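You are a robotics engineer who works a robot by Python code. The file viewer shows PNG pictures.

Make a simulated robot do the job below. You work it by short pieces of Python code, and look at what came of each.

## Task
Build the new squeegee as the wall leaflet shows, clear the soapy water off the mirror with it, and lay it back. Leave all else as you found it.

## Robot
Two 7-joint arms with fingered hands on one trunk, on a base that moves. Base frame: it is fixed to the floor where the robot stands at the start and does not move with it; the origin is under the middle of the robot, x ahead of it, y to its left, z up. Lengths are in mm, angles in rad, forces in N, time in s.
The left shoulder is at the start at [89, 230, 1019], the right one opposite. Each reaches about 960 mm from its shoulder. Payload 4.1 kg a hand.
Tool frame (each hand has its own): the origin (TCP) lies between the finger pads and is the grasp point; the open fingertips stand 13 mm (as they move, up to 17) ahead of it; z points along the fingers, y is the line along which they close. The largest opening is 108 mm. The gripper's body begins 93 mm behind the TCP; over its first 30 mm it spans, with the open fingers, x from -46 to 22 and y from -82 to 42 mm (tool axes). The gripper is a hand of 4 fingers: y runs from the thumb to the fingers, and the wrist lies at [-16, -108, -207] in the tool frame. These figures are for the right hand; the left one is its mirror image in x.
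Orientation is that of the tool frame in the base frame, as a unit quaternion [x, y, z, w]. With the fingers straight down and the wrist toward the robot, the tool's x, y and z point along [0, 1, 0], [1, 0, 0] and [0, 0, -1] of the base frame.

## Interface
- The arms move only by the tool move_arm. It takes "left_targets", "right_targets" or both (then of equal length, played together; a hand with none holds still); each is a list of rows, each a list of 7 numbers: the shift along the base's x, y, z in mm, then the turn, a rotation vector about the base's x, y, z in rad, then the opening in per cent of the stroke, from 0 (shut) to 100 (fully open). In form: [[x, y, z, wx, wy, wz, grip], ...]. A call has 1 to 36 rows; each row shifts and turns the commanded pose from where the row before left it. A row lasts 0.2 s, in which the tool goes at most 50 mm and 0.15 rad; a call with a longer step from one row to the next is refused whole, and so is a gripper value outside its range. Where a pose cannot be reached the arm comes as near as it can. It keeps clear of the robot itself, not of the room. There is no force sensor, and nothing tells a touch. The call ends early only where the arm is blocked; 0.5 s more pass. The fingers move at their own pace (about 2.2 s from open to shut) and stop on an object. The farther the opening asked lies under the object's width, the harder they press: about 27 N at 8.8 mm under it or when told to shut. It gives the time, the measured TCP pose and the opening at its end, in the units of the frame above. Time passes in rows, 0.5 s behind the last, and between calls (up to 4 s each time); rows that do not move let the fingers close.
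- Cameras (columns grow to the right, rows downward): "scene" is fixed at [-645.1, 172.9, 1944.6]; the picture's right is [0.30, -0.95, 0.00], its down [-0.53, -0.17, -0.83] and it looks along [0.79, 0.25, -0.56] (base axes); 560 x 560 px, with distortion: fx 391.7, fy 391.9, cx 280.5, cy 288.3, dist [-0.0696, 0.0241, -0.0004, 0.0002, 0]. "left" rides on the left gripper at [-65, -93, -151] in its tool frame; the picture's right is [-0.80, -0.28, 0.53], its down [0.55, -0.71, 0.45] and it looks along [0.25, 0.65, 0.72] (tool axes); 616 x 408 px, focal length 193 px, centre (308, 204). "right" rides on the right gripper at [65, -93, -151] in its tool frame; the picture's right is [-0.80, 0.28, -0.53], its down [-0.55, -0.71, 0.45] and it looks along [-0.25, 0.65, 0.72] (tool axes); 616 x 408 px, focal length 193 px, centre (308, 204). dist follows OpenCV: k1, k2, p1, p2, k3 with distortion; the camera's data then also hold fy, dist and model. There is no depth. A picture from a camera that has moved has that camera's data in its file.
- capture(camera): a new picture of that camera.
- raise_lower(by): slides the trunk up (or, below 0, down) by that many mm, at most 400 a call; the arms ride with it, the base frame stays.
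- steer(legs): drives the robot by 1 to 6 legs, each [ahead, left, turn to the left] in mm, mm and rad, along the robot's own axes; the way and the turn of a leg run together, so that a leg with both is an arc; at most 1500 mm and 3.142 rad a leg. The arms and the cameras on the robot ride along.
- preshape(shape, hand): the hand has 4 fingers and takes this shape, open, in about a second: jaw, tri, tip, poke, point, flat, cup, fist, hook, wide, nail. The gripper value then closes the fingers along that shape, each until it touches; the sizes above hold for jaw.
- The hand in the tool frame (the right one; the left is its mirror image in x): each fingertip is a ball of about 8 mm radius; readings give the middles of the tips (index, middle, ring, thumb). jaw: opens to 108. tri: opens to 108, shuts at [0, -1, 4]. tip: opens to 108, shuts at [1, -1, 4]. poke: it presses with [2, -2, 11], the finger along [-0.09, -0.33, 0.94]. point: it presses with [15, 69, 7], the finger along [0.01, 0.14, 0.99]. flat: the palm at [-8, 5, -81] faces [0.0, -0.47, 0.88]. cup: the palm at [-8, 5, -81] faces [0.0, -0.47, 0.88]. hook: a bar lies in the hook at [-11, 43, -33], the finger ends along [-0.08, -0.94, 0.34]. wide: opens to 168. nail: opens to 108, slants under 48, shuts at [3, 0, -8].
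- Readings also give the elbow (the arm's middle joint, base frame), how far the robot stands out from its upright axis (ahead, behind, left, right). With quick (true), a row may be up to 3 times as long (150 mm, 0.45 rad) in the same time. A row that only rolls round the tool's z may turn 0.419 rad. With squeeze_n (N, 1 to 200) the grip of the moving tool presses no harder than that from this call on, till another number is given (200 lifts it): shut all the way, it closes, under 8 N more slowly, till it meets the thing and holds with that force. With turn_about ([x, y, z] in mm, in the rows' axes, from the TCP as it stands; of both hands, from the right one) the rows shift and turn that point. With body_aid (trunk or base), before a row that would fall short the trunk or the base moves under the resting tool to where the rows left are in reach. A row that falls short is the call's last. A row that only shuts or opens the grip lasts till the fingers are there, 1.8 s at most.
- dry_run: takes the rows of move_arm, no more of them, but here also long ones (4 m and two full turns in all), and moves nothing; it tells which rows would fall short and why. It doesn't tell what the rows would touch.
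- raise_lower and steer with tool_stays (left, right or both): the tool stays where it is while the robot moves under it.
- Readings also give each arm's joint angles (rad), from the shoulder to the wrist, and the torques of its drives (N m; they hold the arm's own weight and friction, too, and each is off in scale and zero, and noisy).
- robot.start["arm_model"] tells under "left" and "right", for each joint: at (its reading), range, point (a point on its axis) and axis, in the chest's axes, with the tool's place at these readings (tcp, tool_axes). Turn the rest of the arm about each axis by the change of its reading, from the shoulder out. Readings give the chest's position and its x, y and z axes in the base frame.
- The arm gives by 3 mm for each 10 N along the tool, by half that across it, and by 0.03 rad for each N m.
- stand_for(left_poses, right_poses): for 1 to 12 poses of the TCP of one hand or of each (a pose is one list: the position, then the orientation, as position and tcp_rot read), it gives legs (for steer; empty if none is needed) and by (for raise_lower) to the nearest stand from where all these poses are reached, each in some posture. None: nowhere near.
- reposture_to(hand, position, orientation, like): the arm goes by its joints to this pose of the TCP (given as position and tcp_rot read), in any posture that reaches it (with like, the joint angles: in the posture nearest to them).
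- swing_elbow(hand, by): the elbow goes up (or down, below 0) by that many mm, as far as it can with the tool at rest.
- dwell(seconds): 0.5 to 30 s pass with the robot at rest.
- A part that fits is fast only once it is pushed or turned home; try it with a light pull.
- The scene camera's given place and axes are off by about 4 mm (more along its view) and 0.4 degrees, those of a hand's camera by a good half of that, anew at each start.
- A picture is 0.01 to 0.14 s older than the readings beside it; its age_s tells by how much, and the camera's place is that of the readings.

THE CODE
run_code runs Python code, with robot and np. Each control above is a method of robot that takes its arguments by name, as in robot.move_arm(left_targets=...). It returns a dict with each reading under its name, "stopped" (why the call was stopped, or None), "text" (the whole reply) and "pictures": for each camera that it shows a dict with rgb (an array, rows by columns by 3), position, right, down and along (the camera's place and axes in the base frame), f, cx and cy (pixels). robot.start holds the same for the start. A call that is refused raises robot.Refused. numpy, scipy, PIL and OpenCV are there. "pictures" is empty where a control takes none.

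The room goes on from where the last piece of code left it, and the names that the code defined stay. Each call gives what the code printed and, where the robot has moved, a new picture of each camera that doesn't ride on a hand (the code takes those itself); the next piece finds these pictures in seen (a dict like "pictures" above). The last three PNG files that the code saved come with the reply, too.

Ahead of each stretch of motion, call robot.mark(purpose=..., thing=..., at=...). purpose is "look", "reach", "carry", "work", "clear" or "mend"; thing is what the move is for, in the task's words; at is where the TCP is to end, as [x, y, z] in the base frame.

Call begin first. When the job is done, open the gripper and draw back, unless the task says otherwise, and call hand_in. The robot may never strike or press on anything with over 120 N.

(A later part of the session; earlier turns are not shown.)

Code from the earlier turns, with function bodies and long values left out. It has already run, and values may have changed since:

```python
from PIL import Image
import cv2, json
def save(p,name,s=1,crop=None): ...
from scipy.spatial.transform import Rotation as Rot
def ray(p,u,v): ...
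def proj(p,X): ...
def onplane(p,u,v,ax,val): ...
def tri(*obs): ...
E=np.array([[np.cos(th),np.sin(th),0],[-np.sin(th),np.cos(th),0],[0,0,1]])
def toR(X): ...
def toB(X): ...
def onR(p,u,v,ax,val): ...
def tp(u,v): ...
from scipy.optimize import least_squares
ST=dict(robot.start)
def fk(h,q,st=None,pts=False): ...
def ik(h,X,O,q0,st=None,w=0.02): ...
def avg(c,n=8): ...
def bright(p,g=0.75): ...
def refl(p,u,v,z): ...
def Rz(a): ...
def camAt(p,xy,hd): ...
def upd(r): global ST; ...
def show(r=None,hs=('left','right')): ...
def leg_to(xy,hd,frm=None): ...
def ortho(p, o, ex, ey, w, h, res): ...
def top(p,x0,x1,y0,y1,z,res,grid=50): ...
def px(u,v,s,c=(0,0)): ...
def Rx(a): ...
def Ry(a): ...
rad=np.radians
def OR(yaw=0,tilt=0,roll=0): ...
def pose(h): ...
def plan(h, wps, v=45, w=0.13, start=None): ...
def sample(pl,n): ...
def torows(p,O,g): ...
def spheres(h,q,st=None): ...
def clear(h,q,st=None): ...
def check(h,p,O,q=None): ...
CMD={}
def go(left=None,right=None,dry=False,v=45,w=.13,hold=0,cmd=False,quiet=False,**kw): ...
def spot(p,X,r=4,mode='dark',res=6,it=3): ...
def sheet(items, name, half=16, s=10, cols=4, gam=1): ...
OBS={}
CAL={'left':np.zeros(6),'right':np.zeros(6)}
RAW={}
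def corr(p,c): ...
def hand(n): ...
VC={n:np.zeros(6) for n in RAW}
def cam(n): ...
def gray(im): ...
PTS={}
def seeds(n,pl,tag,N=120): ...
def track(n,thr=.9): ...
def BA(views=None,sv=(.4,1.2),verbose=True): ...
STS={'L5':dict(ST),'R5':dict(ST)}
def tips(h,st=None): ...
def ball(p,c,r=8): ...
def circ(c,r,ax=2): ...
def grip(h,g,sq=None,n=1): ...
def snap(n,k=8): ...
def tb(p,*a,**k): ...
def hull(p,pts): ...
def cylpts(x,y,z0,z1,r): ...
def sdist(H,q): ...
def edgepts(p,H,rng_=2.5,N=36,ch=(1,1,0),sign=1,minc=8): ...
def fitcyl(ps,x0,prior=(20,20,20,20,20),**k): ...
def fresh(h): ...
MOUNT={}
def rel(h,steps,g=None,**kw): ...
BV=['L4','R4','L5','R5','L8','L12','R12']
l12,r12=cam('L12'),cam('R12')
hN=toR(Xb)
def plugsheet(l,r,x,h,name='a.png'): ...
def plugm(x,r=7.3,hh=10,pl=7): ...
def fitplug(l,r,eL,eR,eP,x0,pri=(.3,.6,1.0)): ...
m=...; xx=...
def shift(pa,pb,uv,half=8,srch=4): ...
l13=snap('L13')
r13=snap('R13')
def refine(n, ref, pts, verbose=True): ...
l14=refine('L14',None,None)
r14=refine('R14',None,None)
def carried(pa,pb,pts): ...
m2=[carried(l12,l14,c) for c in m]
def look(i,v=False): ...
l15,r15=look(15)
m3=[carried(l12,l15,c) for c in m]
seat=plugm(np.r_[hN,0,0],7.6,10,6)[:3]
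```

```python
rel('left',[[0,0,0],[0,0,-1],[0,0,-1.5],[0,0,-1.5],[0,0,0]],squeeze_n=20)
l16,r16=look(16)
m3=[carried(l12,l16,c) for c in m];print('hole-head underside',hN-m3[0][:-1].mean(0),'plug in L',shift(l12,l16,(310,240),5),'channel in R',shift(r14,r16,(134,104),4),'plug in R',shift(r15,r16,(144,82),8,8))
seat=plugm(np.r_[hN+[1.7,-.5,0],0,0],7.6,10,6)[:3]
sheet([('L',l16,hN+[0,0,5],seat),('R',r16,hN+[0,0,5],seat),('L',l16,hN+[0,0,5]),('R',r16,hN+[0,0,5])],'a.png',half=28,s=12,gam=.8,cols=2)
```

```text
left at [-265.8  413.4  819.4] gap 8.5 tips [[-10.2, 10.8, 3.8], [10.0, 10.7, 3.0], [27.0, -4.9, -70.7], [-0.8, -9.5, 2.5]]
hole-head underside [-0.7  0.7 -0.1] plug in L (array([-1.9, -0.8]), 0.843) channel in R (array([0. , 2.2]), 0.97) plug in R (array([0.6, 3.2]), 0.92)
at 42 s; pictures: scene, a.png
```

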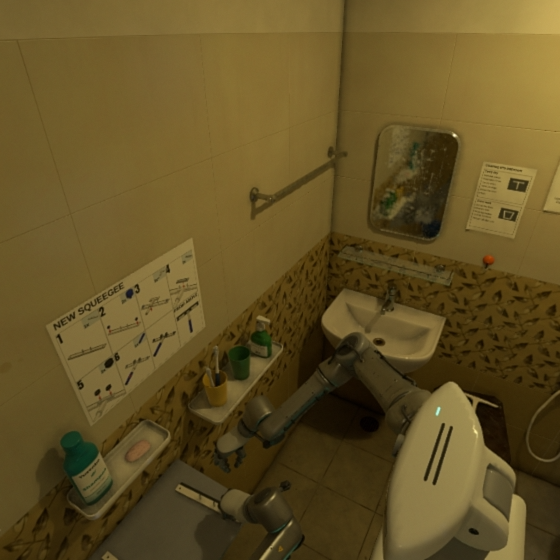

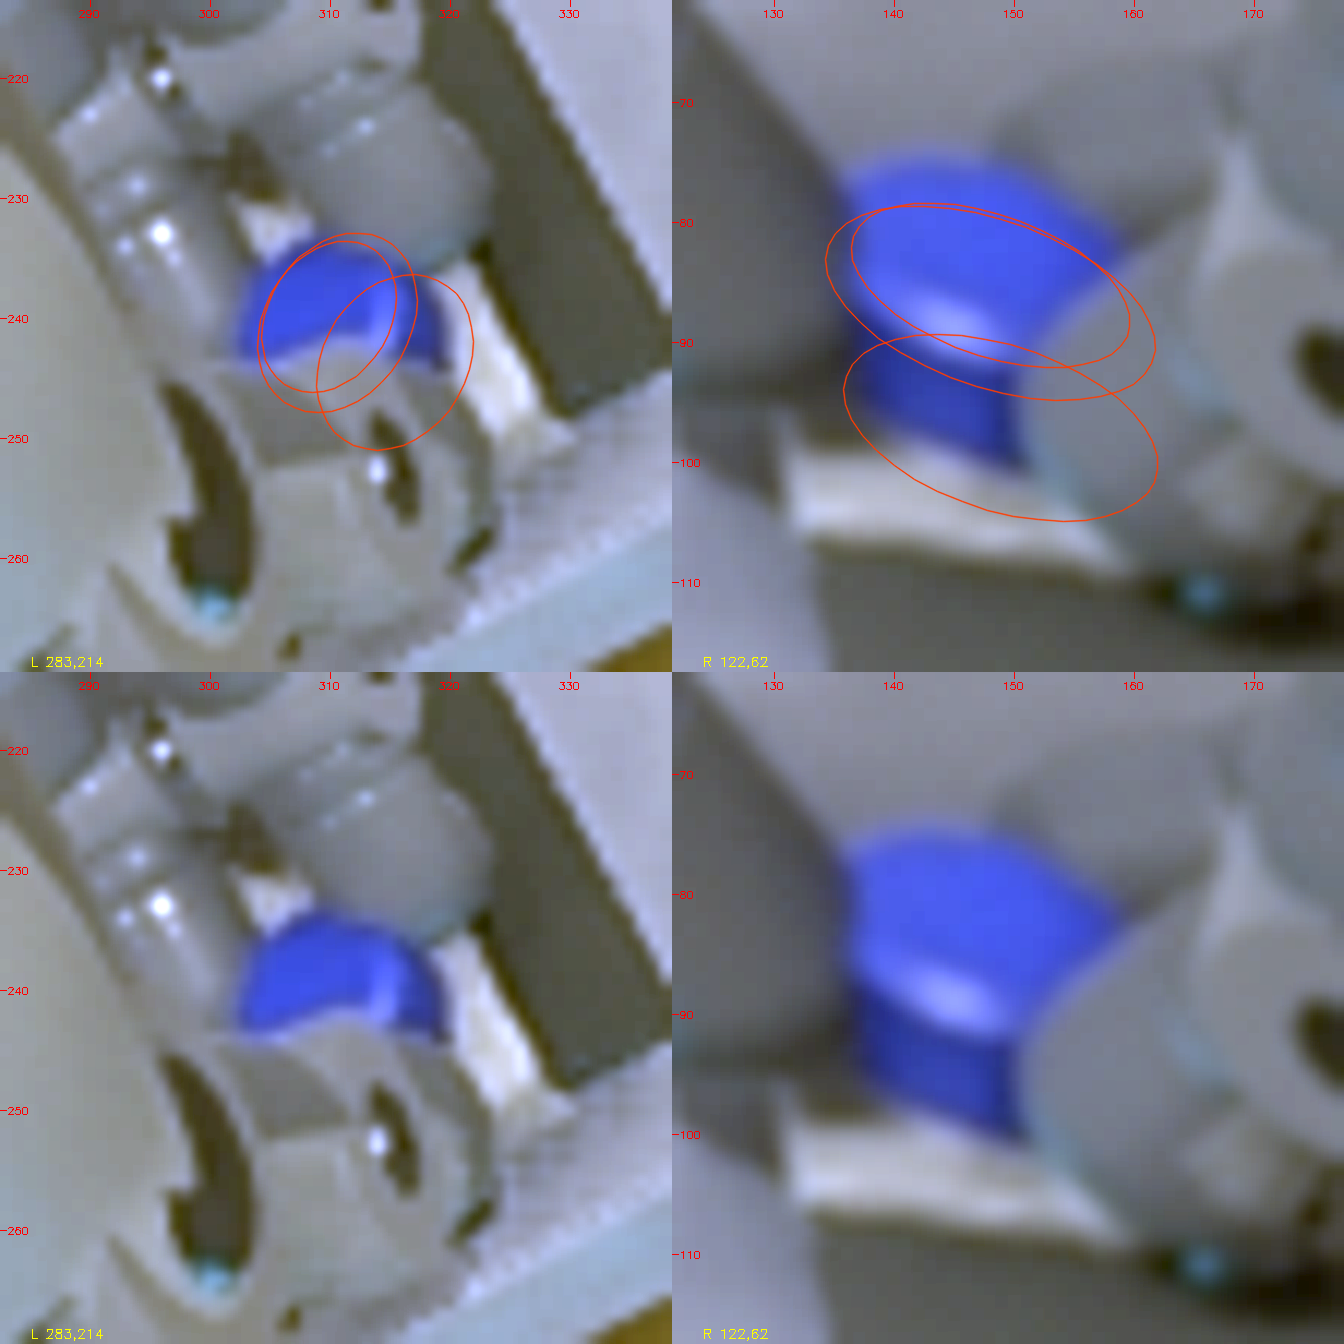

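```python
rel('left',[[0,0,3]],15)
rel('left',[[0,1.5,6],[0,1.5,9],[0,6,4],[0,9,0],[0,0,0]])
l17,r17=look(17);tl=tips('left');print(tl)
seat=plugm(np.r_[hN+[1.7,-.3,0],0,0],7.6,10,6)[:3]
sheet([('L',l17,hN+[0,0,5],seat+[ball(l17,tl[3],7.7)]),('R',r17,hN+[0,0,10],seat+[ball(r17,tl[3],7.7)]),('L',l17,hN+[0,0,5]),('R',r17,hN+[0,0,10])],'a.png',half=32,s=10,gam=.8,cols=2)
```

```text
left at [-265.9  413.9  819.5] gap 11.7 tips [[-9.4, 10.7, 4.6], [9.6, 12.6, 2.7], [27.0, -4.9, -70.7], [0.5, -12.9, 2.7]]
left at [-266.9  432.9  839. ] gap 16.0 tips [[-9.9, 15.7, 3.5], [8.9, 16.0, 3.6], [26.7, -8.4, -60.3], [-0.1, -17.8, 3.3]]
[[-257.   448.8  836.7]
 [-275.8  449.1  836.6]
 [-293.6  419.9  898.5]
 [-266.8  415.4  834.4]]
at 44 s; pictures: scene, a.png
```

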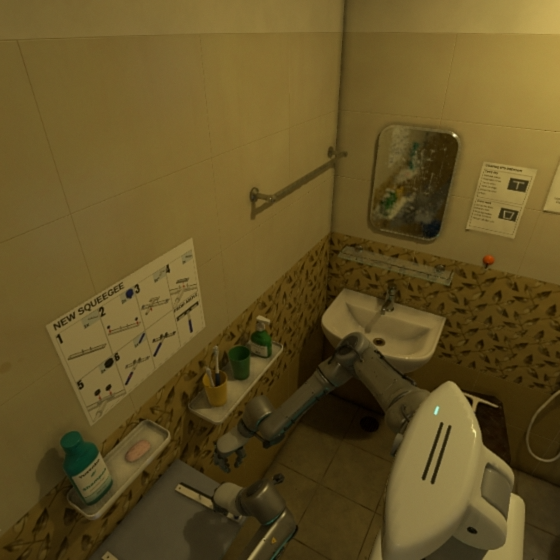

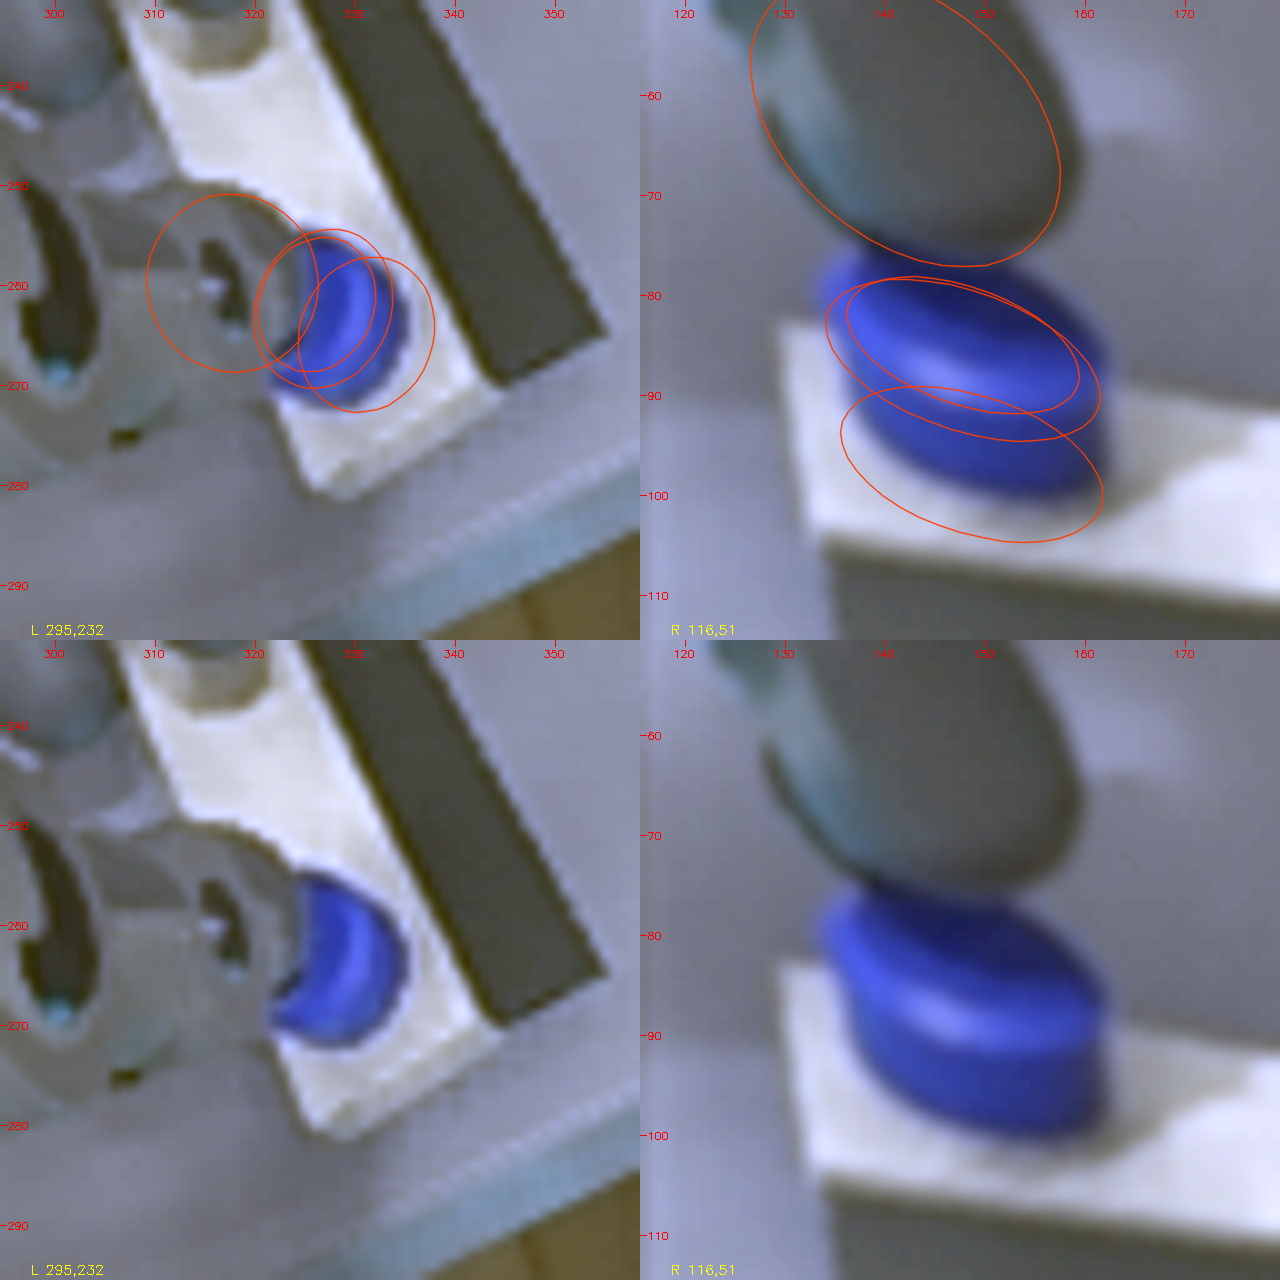

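```python
def tq(h): return np.array(ST[h+'_joint torques'])
t0=tq('left')
rel('left',[[.5,.8,-4],[0,0,-3],[0,0,-3],[0,0,-2.5],[0,0,-2],[0,0,0]])
def force(h,t0,t1=None,q=None):
    q=np.array(ST[h+'_joint angles']) if q is None else q;X,O=fk(h,q);J=np.array([(fk(h,q+np.eye(7)[i]*1e-4)[0]-X)/1e-4/1000 for i in range(7)])
    return toR(np.linalg.lstsq(J,-((tq(h) if t1 is None else t1)-t0),rcond=None)[0])
print('force on hand',force('left',t0))
l18,r18=look(18);tl=tips('left');print(tl)
print('channel',shift(r17,r18,(134,104),4),'plug lower edge',shift(r17,r18,(150,98),5))
sheet([('R before',r17,hN+[0,0,10]),('R',r18,hN+[0,0,10]),('L before',l17,hN+[0,0,5]),('L',l18,hN+[0,0,5])],'a.png',half=32,s=10,gam=.8,cols=2)
```

```text
left at [-265.2  434.1  830.7] gap 15.7 tips [[-9.9, 15.7, 3.5], [8.9, 16.0, 3.6], [26.7, -8.4, -60.3], [-0.7, -15.4, 3.1]]
force on hand [-7.5 -9.9 24. ]
[[-255.2  450.   828.3]
 [-274.   450.3  828.2]
 [-292.2  421.6  890.2]
 [-264.5  418.9  826.6]]
channel (array([2.8, 1.9]), 0.994) plug lower edge (array([-0.8,  3. ]), 0.941)
at 46 s; pictures: scene, a.png
```

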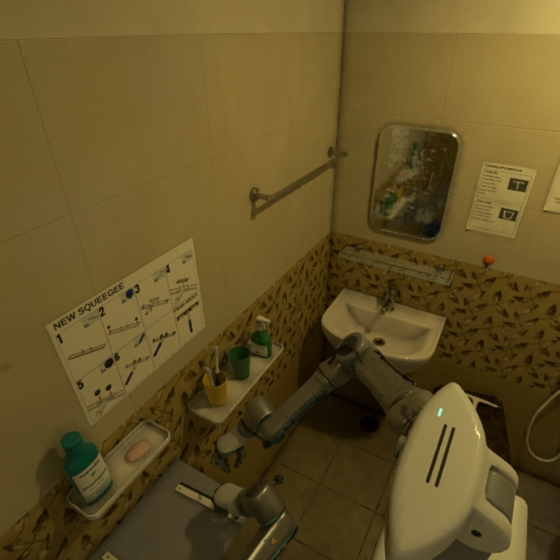

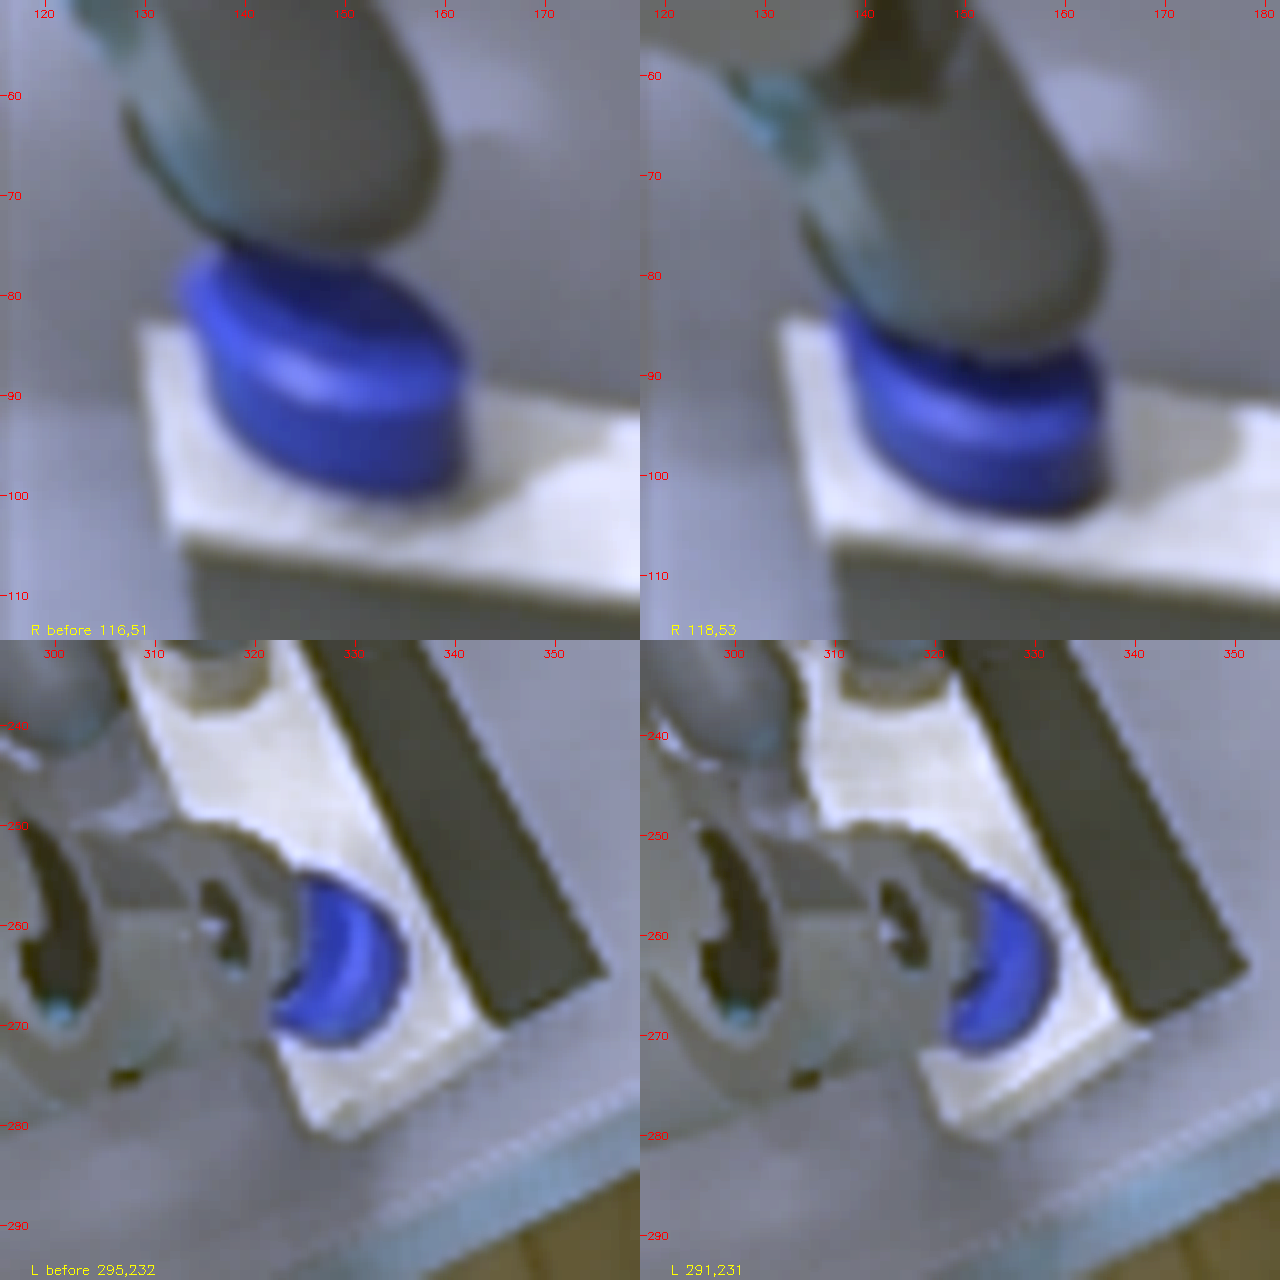

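```python
rel('left',[[0,0,-1.5],[0,0,-1.5]])
print('force on hand',force('left',t0))
l19,r19=look(19)
print('channel',shift(r18,r19,(137,106),4),'plug lower edge',shift(r18,r19,(152,99),4))
def rectR(p,c,z): return top(bright(p,.8),c[0]-20,c[0]+25,c[1]-20,c[1]+25,z,10,0)
Image.fromarray(np.hstack([rectR(p,hN,810) for p in(r17,r18,r19)])).save('a.png')
```

```text
left at [-266.5  432.9  829.5] gap 16.4 tips [[-9.9, 15.7, 3.5], [8.9, 16.0, 3.6], [26.7, -8.4, -60.3], [0.0, -15.4, 3.6]]
force on hand [ -9.1 -11.2  32.5]
channel (array([0.5, 0.4]), 0.996) plug lower edge (array([0.9, 0.4]), 0.986)
at 47 s; pictures: scene, a.png
```

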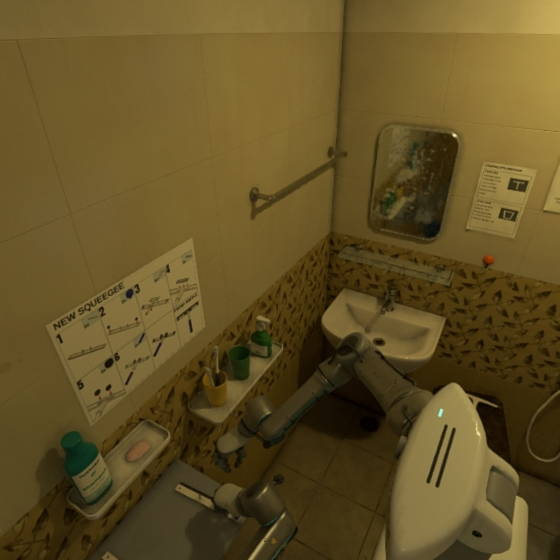

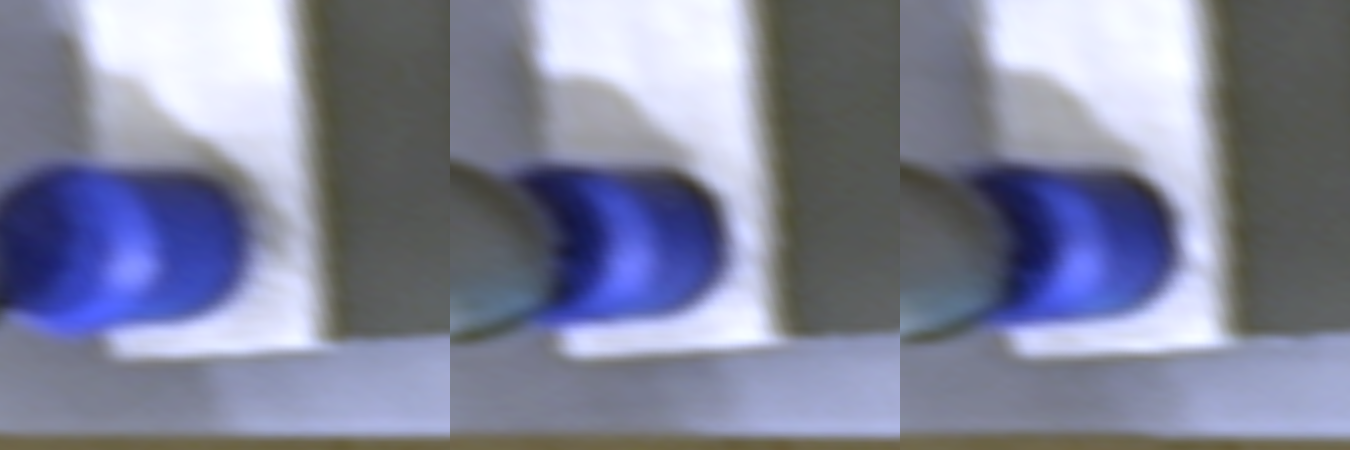

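```python
robot.mark(purpose='reach',thing='second blue plug',at=list(toB([-670.7,506.3,823.4])))
def setcmd(h,p,O): CMD[h]=(np.array(p,float),O)
setcmd('left',[-266.3,433.7,821.5],OR(0,4))
go(left=[([-266.3,433.7,845],None,17,20),([-310,440,868],None,18),([-630,500,868],None,18),([-670.7,506.3,852],None,18,30),([-670.7,506.3,841],None,18,10)],cmd=True,hold=1)
l20,r20=look(20,True);tl=tips('left');print(tl)
x,ed=fitcyl([l20],[-670.3,508,813.5,822.5,7.5],prior=(20,20,.01,.01,.01),rng_=2);print(x)
sheet([('L',l20,[-670.3,508,825],[circ([x[0],x[1],822.5],7.5),circ([x[0],x[1],813.5],7.5)]+[ball(l20,c,7.3) for c in tl]+list(ed[0])),('R',r20,hN+[0,0,8])],'a.png',half=32,s=11)
```

```text
left at [-672.4  507.4  840.3] err [-1.7  1.1 -0.7] rot err deg [ 0.4 -0.2  0. ] gap 17.7 q [0.611, 1.011, -1.283, 1.911, 0.12, -0.97, 1.501] clear (59, 'fing', 'table')
["left joints allow a turn about the tool's z of: [6.109, -1.92]"]
L20 68 [-0.1  1.2 -0.1  1.   0.2  0.3] 0.060401637488524784
R20 81 [-2.2 -1.3 -0.1  0.6  1.4 -1.2] 0.06523859708203616
[[-662.8  524.5  837.3]
 [-682.   524.4  837.3]
 [-699.4  494.4  899.7]
 [-673.6  488.7  835.1]]
[-669.5  507.6  813.5  822.5    7.5]
at 50 s; pictures: scene, a.png
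```

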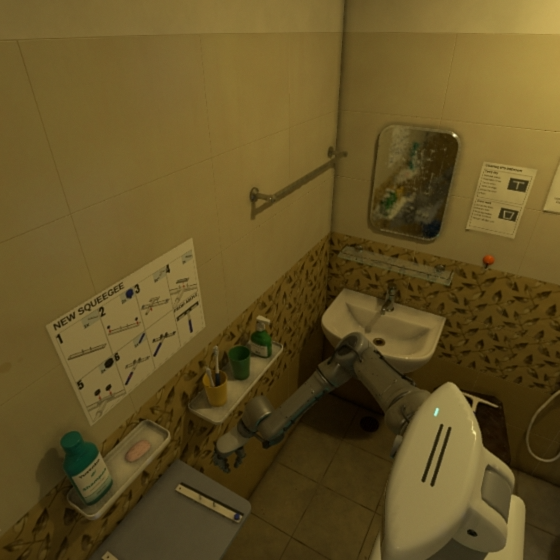

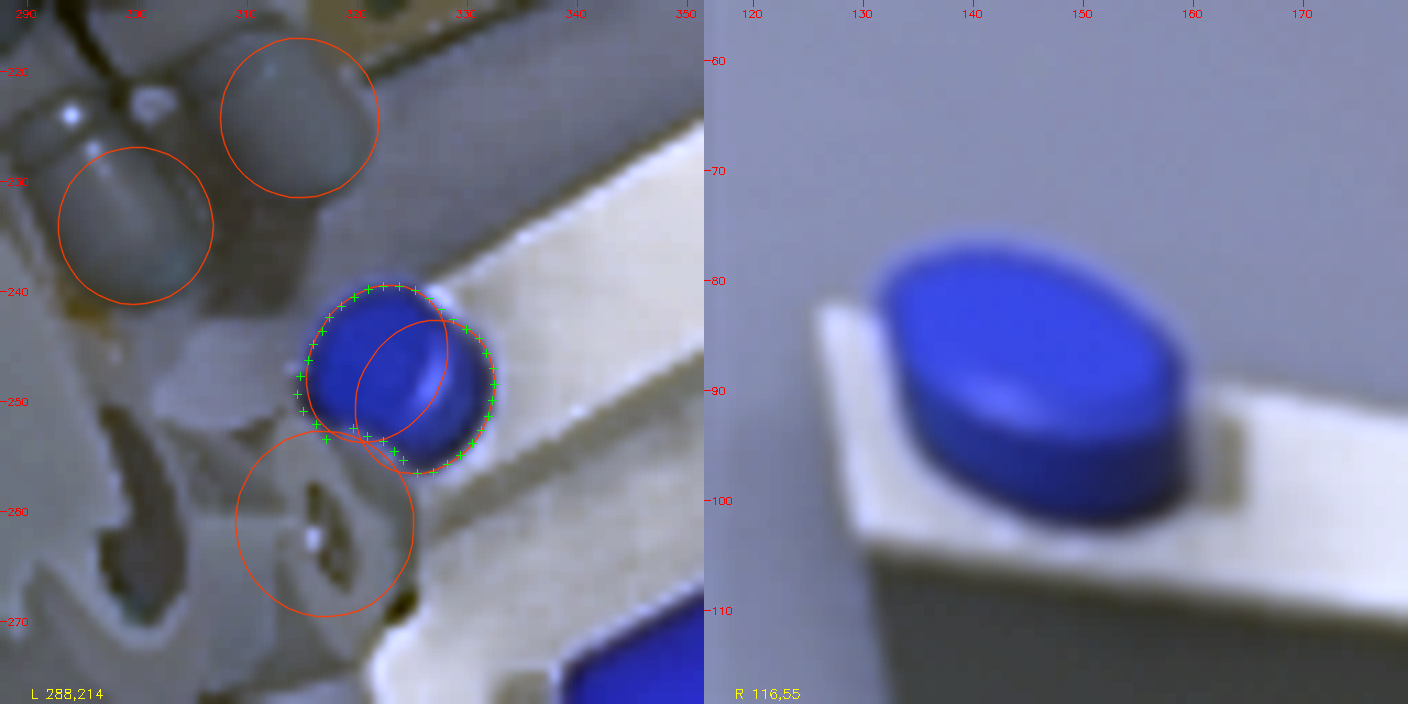

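```python
def tcpc(p,h):
    # TCP from a refined view
    c=CAL[h];Rm,t=MOUNT[h];Mc=Rm@Rot.from_rotvec(c[3:]/1000).as_matrix();tc=t+Rm@c[:3]
    O=np.c_[p['right'],p['down'],p['along']]@Mc.T;return toR(p['position']-O@tc),E@O
MOUNT['left']=(MOUNT['left'][0],np.mean([Rot.from_quat(STS[n]['left_tcp_rot']).as_matrix().T@(RAW[n]['position']-STS[n]['left_position']) for n in STS if n[0]=='L'],0));print(MOUNT['left'][1])
gs=carried(l12,l20,xx[:3]);print('grip spot',gs,'tcp',tcpc(l20,'left')[0],tcpc(l12,'left')[0],tcpc(refine('L10',0,0),'left')[0])
d=np.array([-669.5,507.6,0])-gs;d[2]=tcpc(cam('L10'),'left')[0][2]-tcpc(l20,'left')[0][2];print(d)
rel('left',[[d[0],d[1],d[2]*.4],[0,0,d[2]*.35],[0,0,d[2]*.25],[0,0,0]])
l21=refine('L21',0,0) if snap('L21') else 0
print('grip spot',carried(l12,l21,xx[:3]),tcpc(l21,'left')[0])
sheet([('L',l21,[-670.3,508,820],[ball(l21,c,7.3) for c in tips('left')])],'a.png',half=32,s=11)
```

```text
[ -64.4  -92.6 -151.5]
L10 75 [ 0.5  0.6  0.7 -0.3 -1.7 -0.5] 0.08713946572515852
grip spot [-673.   509.2  830. ] tcp [-672.6  506.7  838.8] [-270.1  417.8  836.8] [-627.7  506.   823.5]
[  3.5  -1.6 -15.3]
left at [-668.1  502.7  824.3] gap 17.7 tips [[-9.6, 16.8, 4.3], [9.6, 16.7, 4.3], [26.7, -8.4, -60.3], [1.2, -19.0, 3.7]]
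L21 59 [1.2 0.2 1.1 0.7 1.6 0.2] 0.09732202519573718
grip spot [-668.4  507.1  814.8] [-668.   504.6  823.6]
at 51 s; pictures: scene, a.png
```

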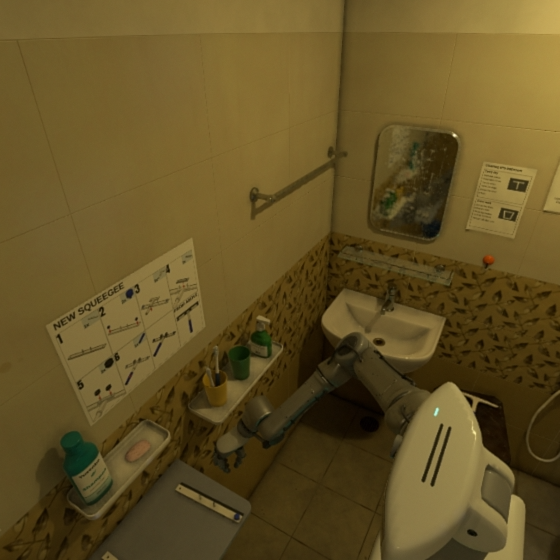

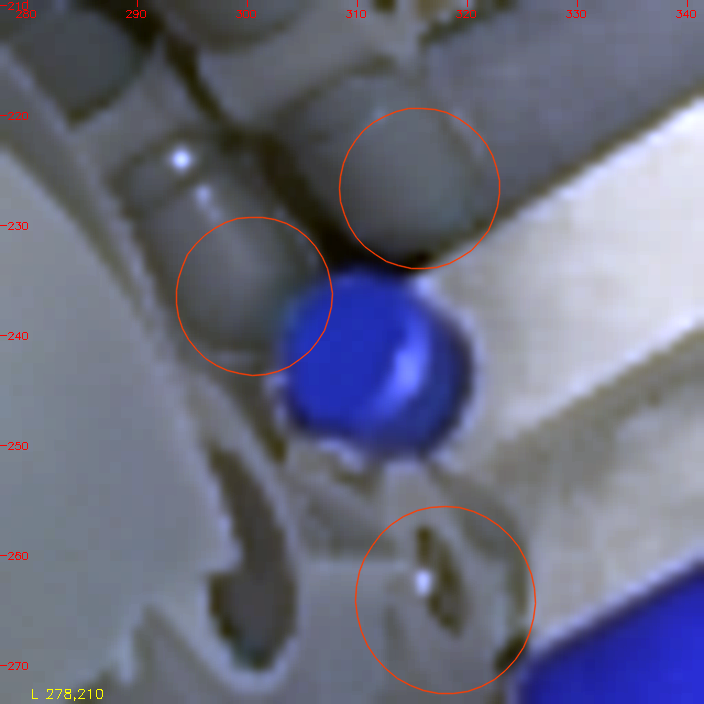

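```python
rel('left',[[-1,.5,0]],0,squeeze_n=8)
robot.mark(purpose='carry',thing='second blue plug',at=list(toB([-282,612,822])))
rel('left',[[0,0,4],[0,0,7],[0,0,9],[0,0,10]])
snap('L22');l22=refine('L22',0,0)
print('plug in L vs first',shift(l12,l22,(310,240),5))
def side(p,x,y0,y1,z0,z1,res,grid=20):
    im=np.ascontiguousarray(ortho(bright(p,.8),[x,y0,z1],[0,1,0],[0,0,-1],y1-y0,z1-z0,res))
    for y in np.arange(np.ceil(y0/grid)*grid,y1,grid):
        cv2.putText(im,str(int(y)),(int((y-y0)*res)-12,12),0,.4,(255,0,0))
        for z in np.arange(np.ceil(z0/grid)*grid,z1,grid): cv2.drawMarker(im,(int((y-y0)*res),int((z1-z)*res)),(255,0,0),0,5,1)
    for z in np.arange(np.ceil(z0/grid)*grid,z1,grid): cv2.putText(im,str(int(z)),(0,int((z1-z)*res)+4),0,.4,(255,0,0))
    return im
Image.fromarray(np.hstack([side(r12,-262,340,520,800,1000,4),side(cam('R5'),-625,420,600,875,1075,4)])).save('a.png')
sheet([('L',l22,(311,243))],'b.png',half=25,s=11)
for uv in[(212,50),(290,38),(375,165),(75,264),(160,208),(262,290)]: print(onR(l12,uv[0]/2,uv[1]/2,1,697))
```

```text
left at [-668.8  504.8  824.2] gap 4.8 tips [[-9.5, 10.8, 5.1], [8.8, 14.3, 3.8], [26.7, -8.4, -60.3], [-0.9, -13.3, 4.4]]
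left at [-669.3  505.1  853.6] gap 7.0 tips [[-9.5, 10.8, 5.1], [9.1, 11.4, 3.9], [26.8, -5.2, -70.9], [-0.4, -12.2, 2.0]]
L22 74 [ 0.3  0.5  0.4  0.1 -0.8  0.4] 0.05366703609524848
plug in L vs first (array([0.4, 0.5]), 0.885)
[-345.9  697.  1069.6]
[-304.4  697.  1047.4]
[-327.2  697.   976.2]
[-551.7  697.  1066.1]
[-466.8  697.  1048.9]
[-482.9  697.   976. ]
at 53 s; pictures: scene, a.png, b.png
```

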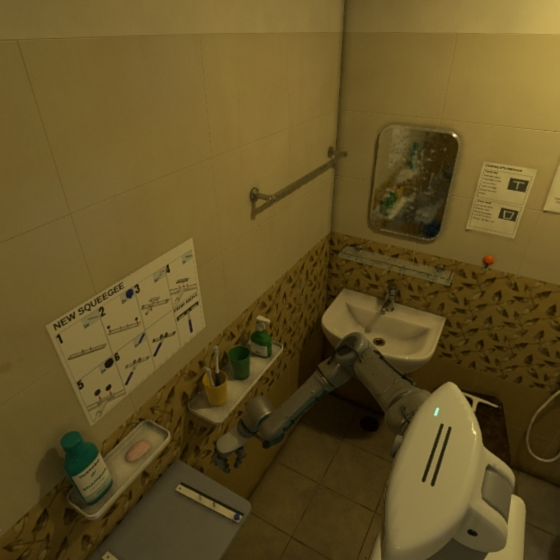

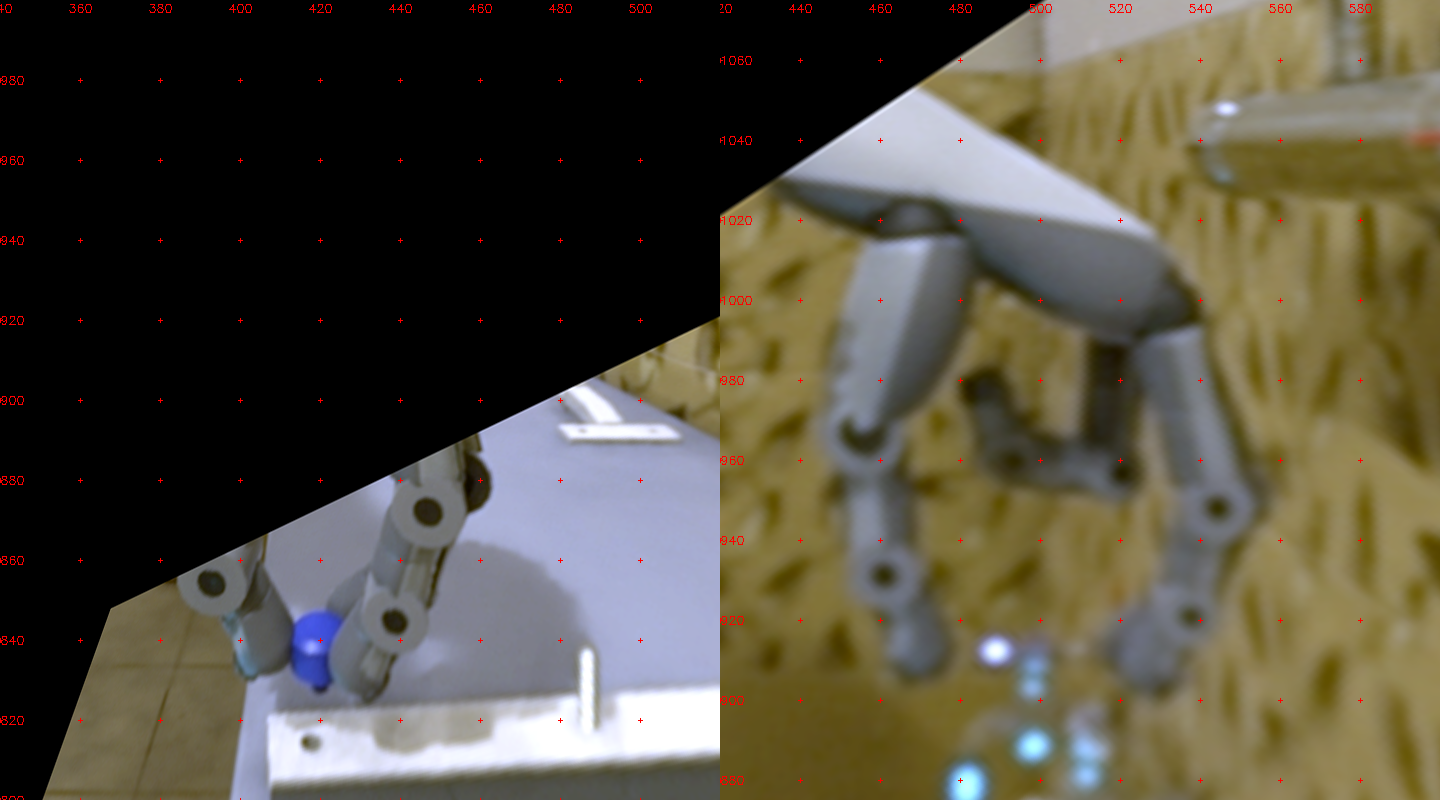

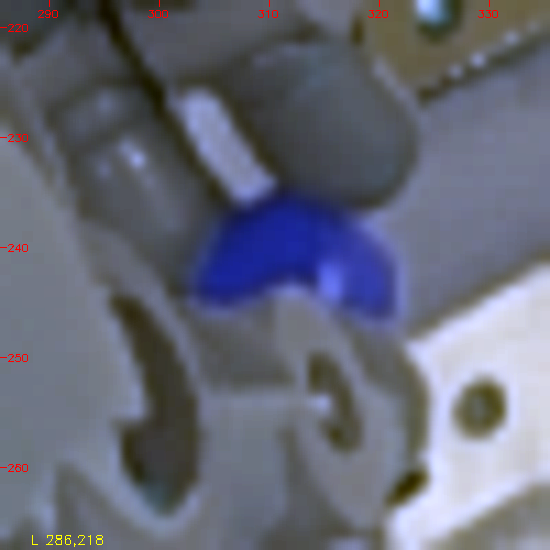

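```python
hF0=spot(r20,PTS['hF'],4.5)[1];print(hF0)
W=[([-640,512,864],OR(0,4),0,30),([-340,598,860],OR(0,4),0),([-282.3,611.6,850],OR(0,4),0,30),([-282.3,611.6,835],OR(0,4),0,10)]
go(left=W,dry=True)
go(left=W,hold=1)
l23,r23=look(23,True)
m4=[carried(l12,l23,c) for c in m]
sheet([('L',l23,hF0+[0,0,12],m4+[circ(hF0,2.3)]),('R',r23,hF0+[0,0,14],m4+[circ(hF0,2.3)]),('L',l23,hF0+[0,0,12]),('R',r23,hF0+[0,0,14])],'a.png',half=24,s=14,gam=.8,cols=2)
```

```text
[-282.9  613.5  809.5]
left model end q [1.02, 0.04, -1.4, 1.03, 0.3, -1.11, 1.52] err 0.0 elbow [-578.  309. 1106.] min clear (25, 'fing', 'wall', [-282.0, 612.0, 835.0])
12 rows ['every row is in reach']
left at [-281.   612.2  834.6] err [ 1.3  0.6 -0.4] rot err deg [-0.4  0.1  0.1] gap 6.9 q [1.018, 0.047, -1.384, 1.054, 0.293, -1.14, 1.513] clear (25, 'fing', 'wall')
["left joints allow a turn about the tool's z of: [1.047, -0.698]"]
L23 26 [ 0.5  1.5  0.4 -1.7  0.   3.1] 0.20138740008668743
R23 64 [-2.5 -1.1 -0.9 -0.4  1.6 -1.1] 0.08036247858058232
at 57 s; pictures: scene, a.png
```

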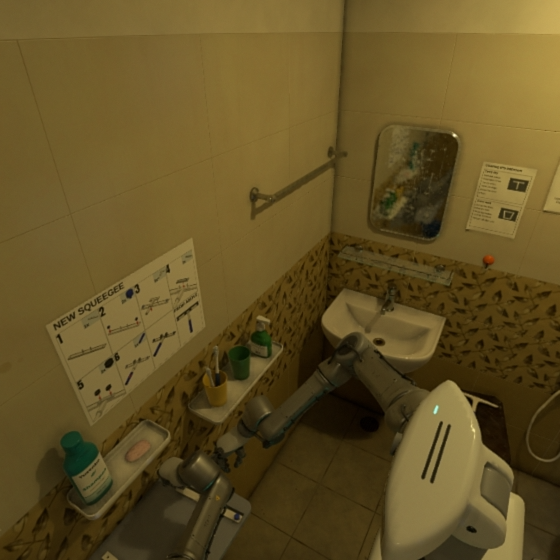

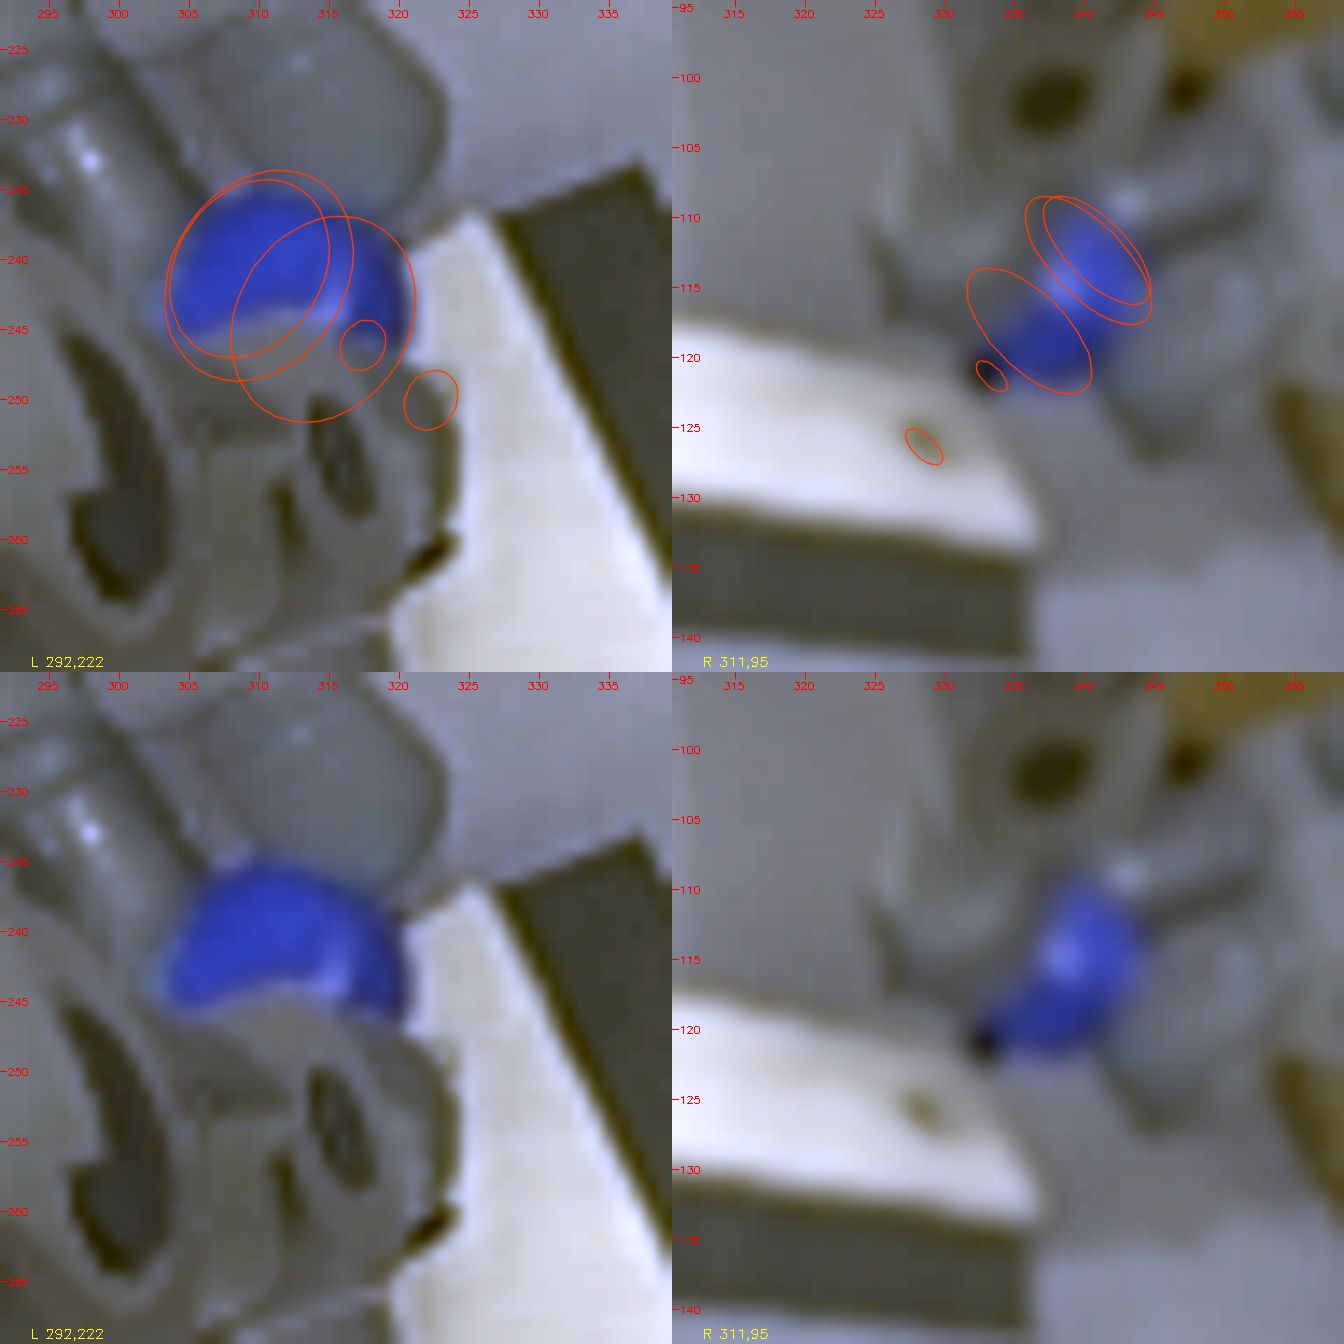

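```python
def rz(v,deg): return Rz(rad(deg))@np.array(v,float)
ya=np.degrees(np.arctan2(-(hF0-hN)[0],(hF0-hN)[1]));print('yaw',ya)
print('corner from near hole in L12',rz(onR(l12,339.3,254.2,2,809.7)-onR(l12,326.8,250.8,2,809.7),-ya))
tipm=m4[3][:-1].mean(0);print('tip',tipm,'hole R',spot(r23,hF0,4)[1],'tip R',onR(r23,332.9,121,2,tipm[2]+.7))
a=top(bright(l23,1),-305,-255,585,635,809.5,12,10);b=top(bright(r23,1),-305,-255,585,635,809.5,12,10);c=top(bright(l12,1),-290,-240,395,445,809.7,12,10)
Image.fromarray(np.hstack([a,b,c])).save('a.png')
```

```text
yaw 4.580397933724898
corner from near hole in L12 [ 10.3 -11.3   0. ]
tip [-282.7  614.3  819.3] hole R [-284.4  614.9  809.5] tip R [-282.2  612.6  820. ]
at 57 s; pictures: a.png
```

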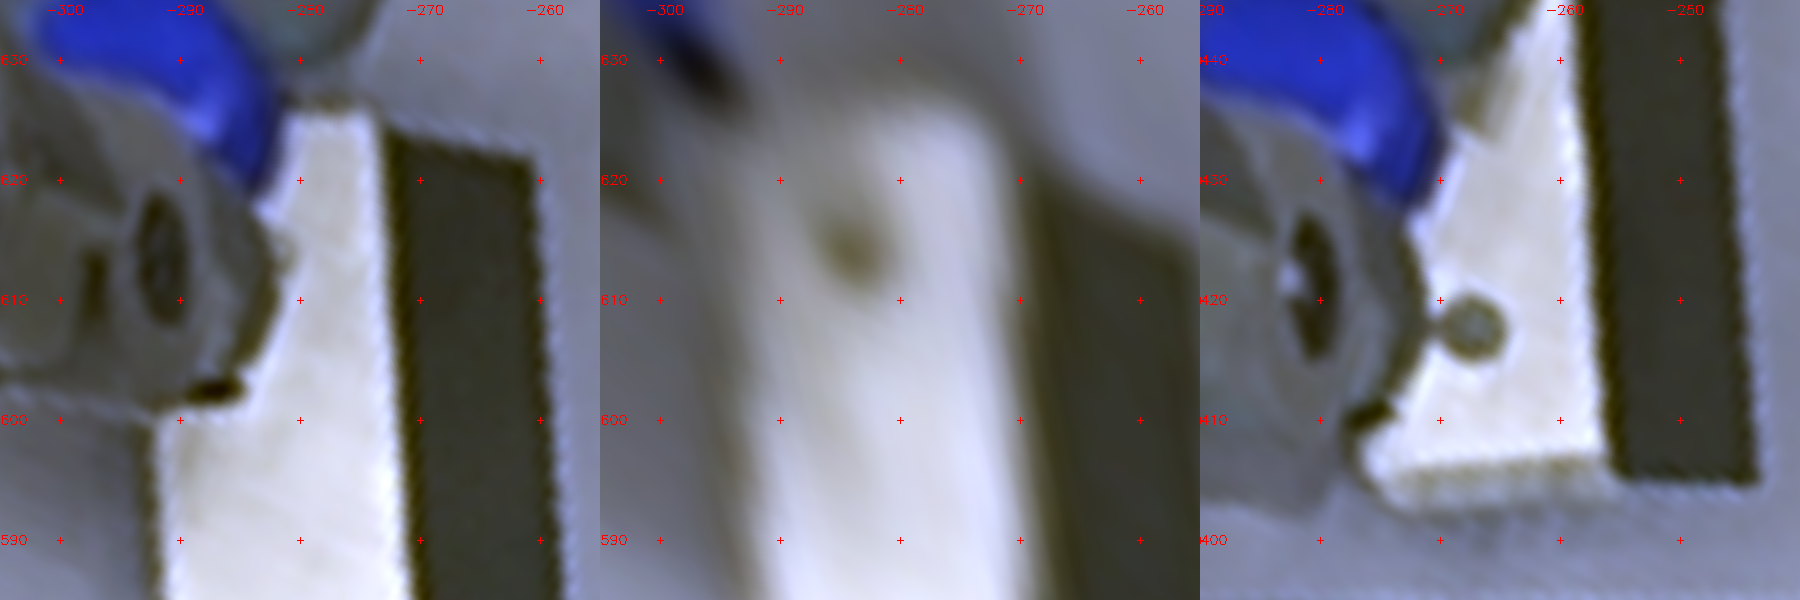

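```python
robot.mark(purpose='work',thing='second blue plug into the channel',at=list(toB([-281.3,612,820])))
t0=tq('left')
rel('left',[[-.3,0,-4],[0,0,-4],[0,0,-2.5],[0,0,-2.5],[0,0,-2.5],[0,0,-2.5],[0,0,0]],squeeze_n=14)
print('force',force('left',t0))
l24,r24=look(24,True);print(tcpc(l24,'left')[0]-tcpc(l23,'left')[0],'plug in L',shift(l23,l24,(310,240),5))
hF=np.array([-283.2,614,809.5]);seat=plugm(np.r_[hF,0,0],7.6,10,6)[:3]
sheet([('L',l24,hF+[0,0,5],seat),('R',r24,hF+[0,0,5],seat),('L',l24,hF+[0,0,5]),('R',r24,hF+[0,0,5])],'a.png',half=24,s=14,gam=.8,cols=2)
```

```text
left at [-282.   610.3  821.9] gap 7.6 tips [[-10.4, 9.7, 4.1], [9.4, 11.8, 3.4], [27.6, -4.3, -71.1], [-0.6, -11.4, 3.3]]
force [-2.3 -4.  14.8]
L24 20 [ 0.4  0.2  0.6  0.6 -0.1  3.3] 0.12505823578193542
R24 68 [-1.7 -0.9  0.1 -1.2  1.  -0.2] 0.06368027752016303
[ -0.1  -0.4 -12.8] plug in L (array([-1.1, -0.5]), 0.949)
at 59 s; pictures: scene, a.png
```

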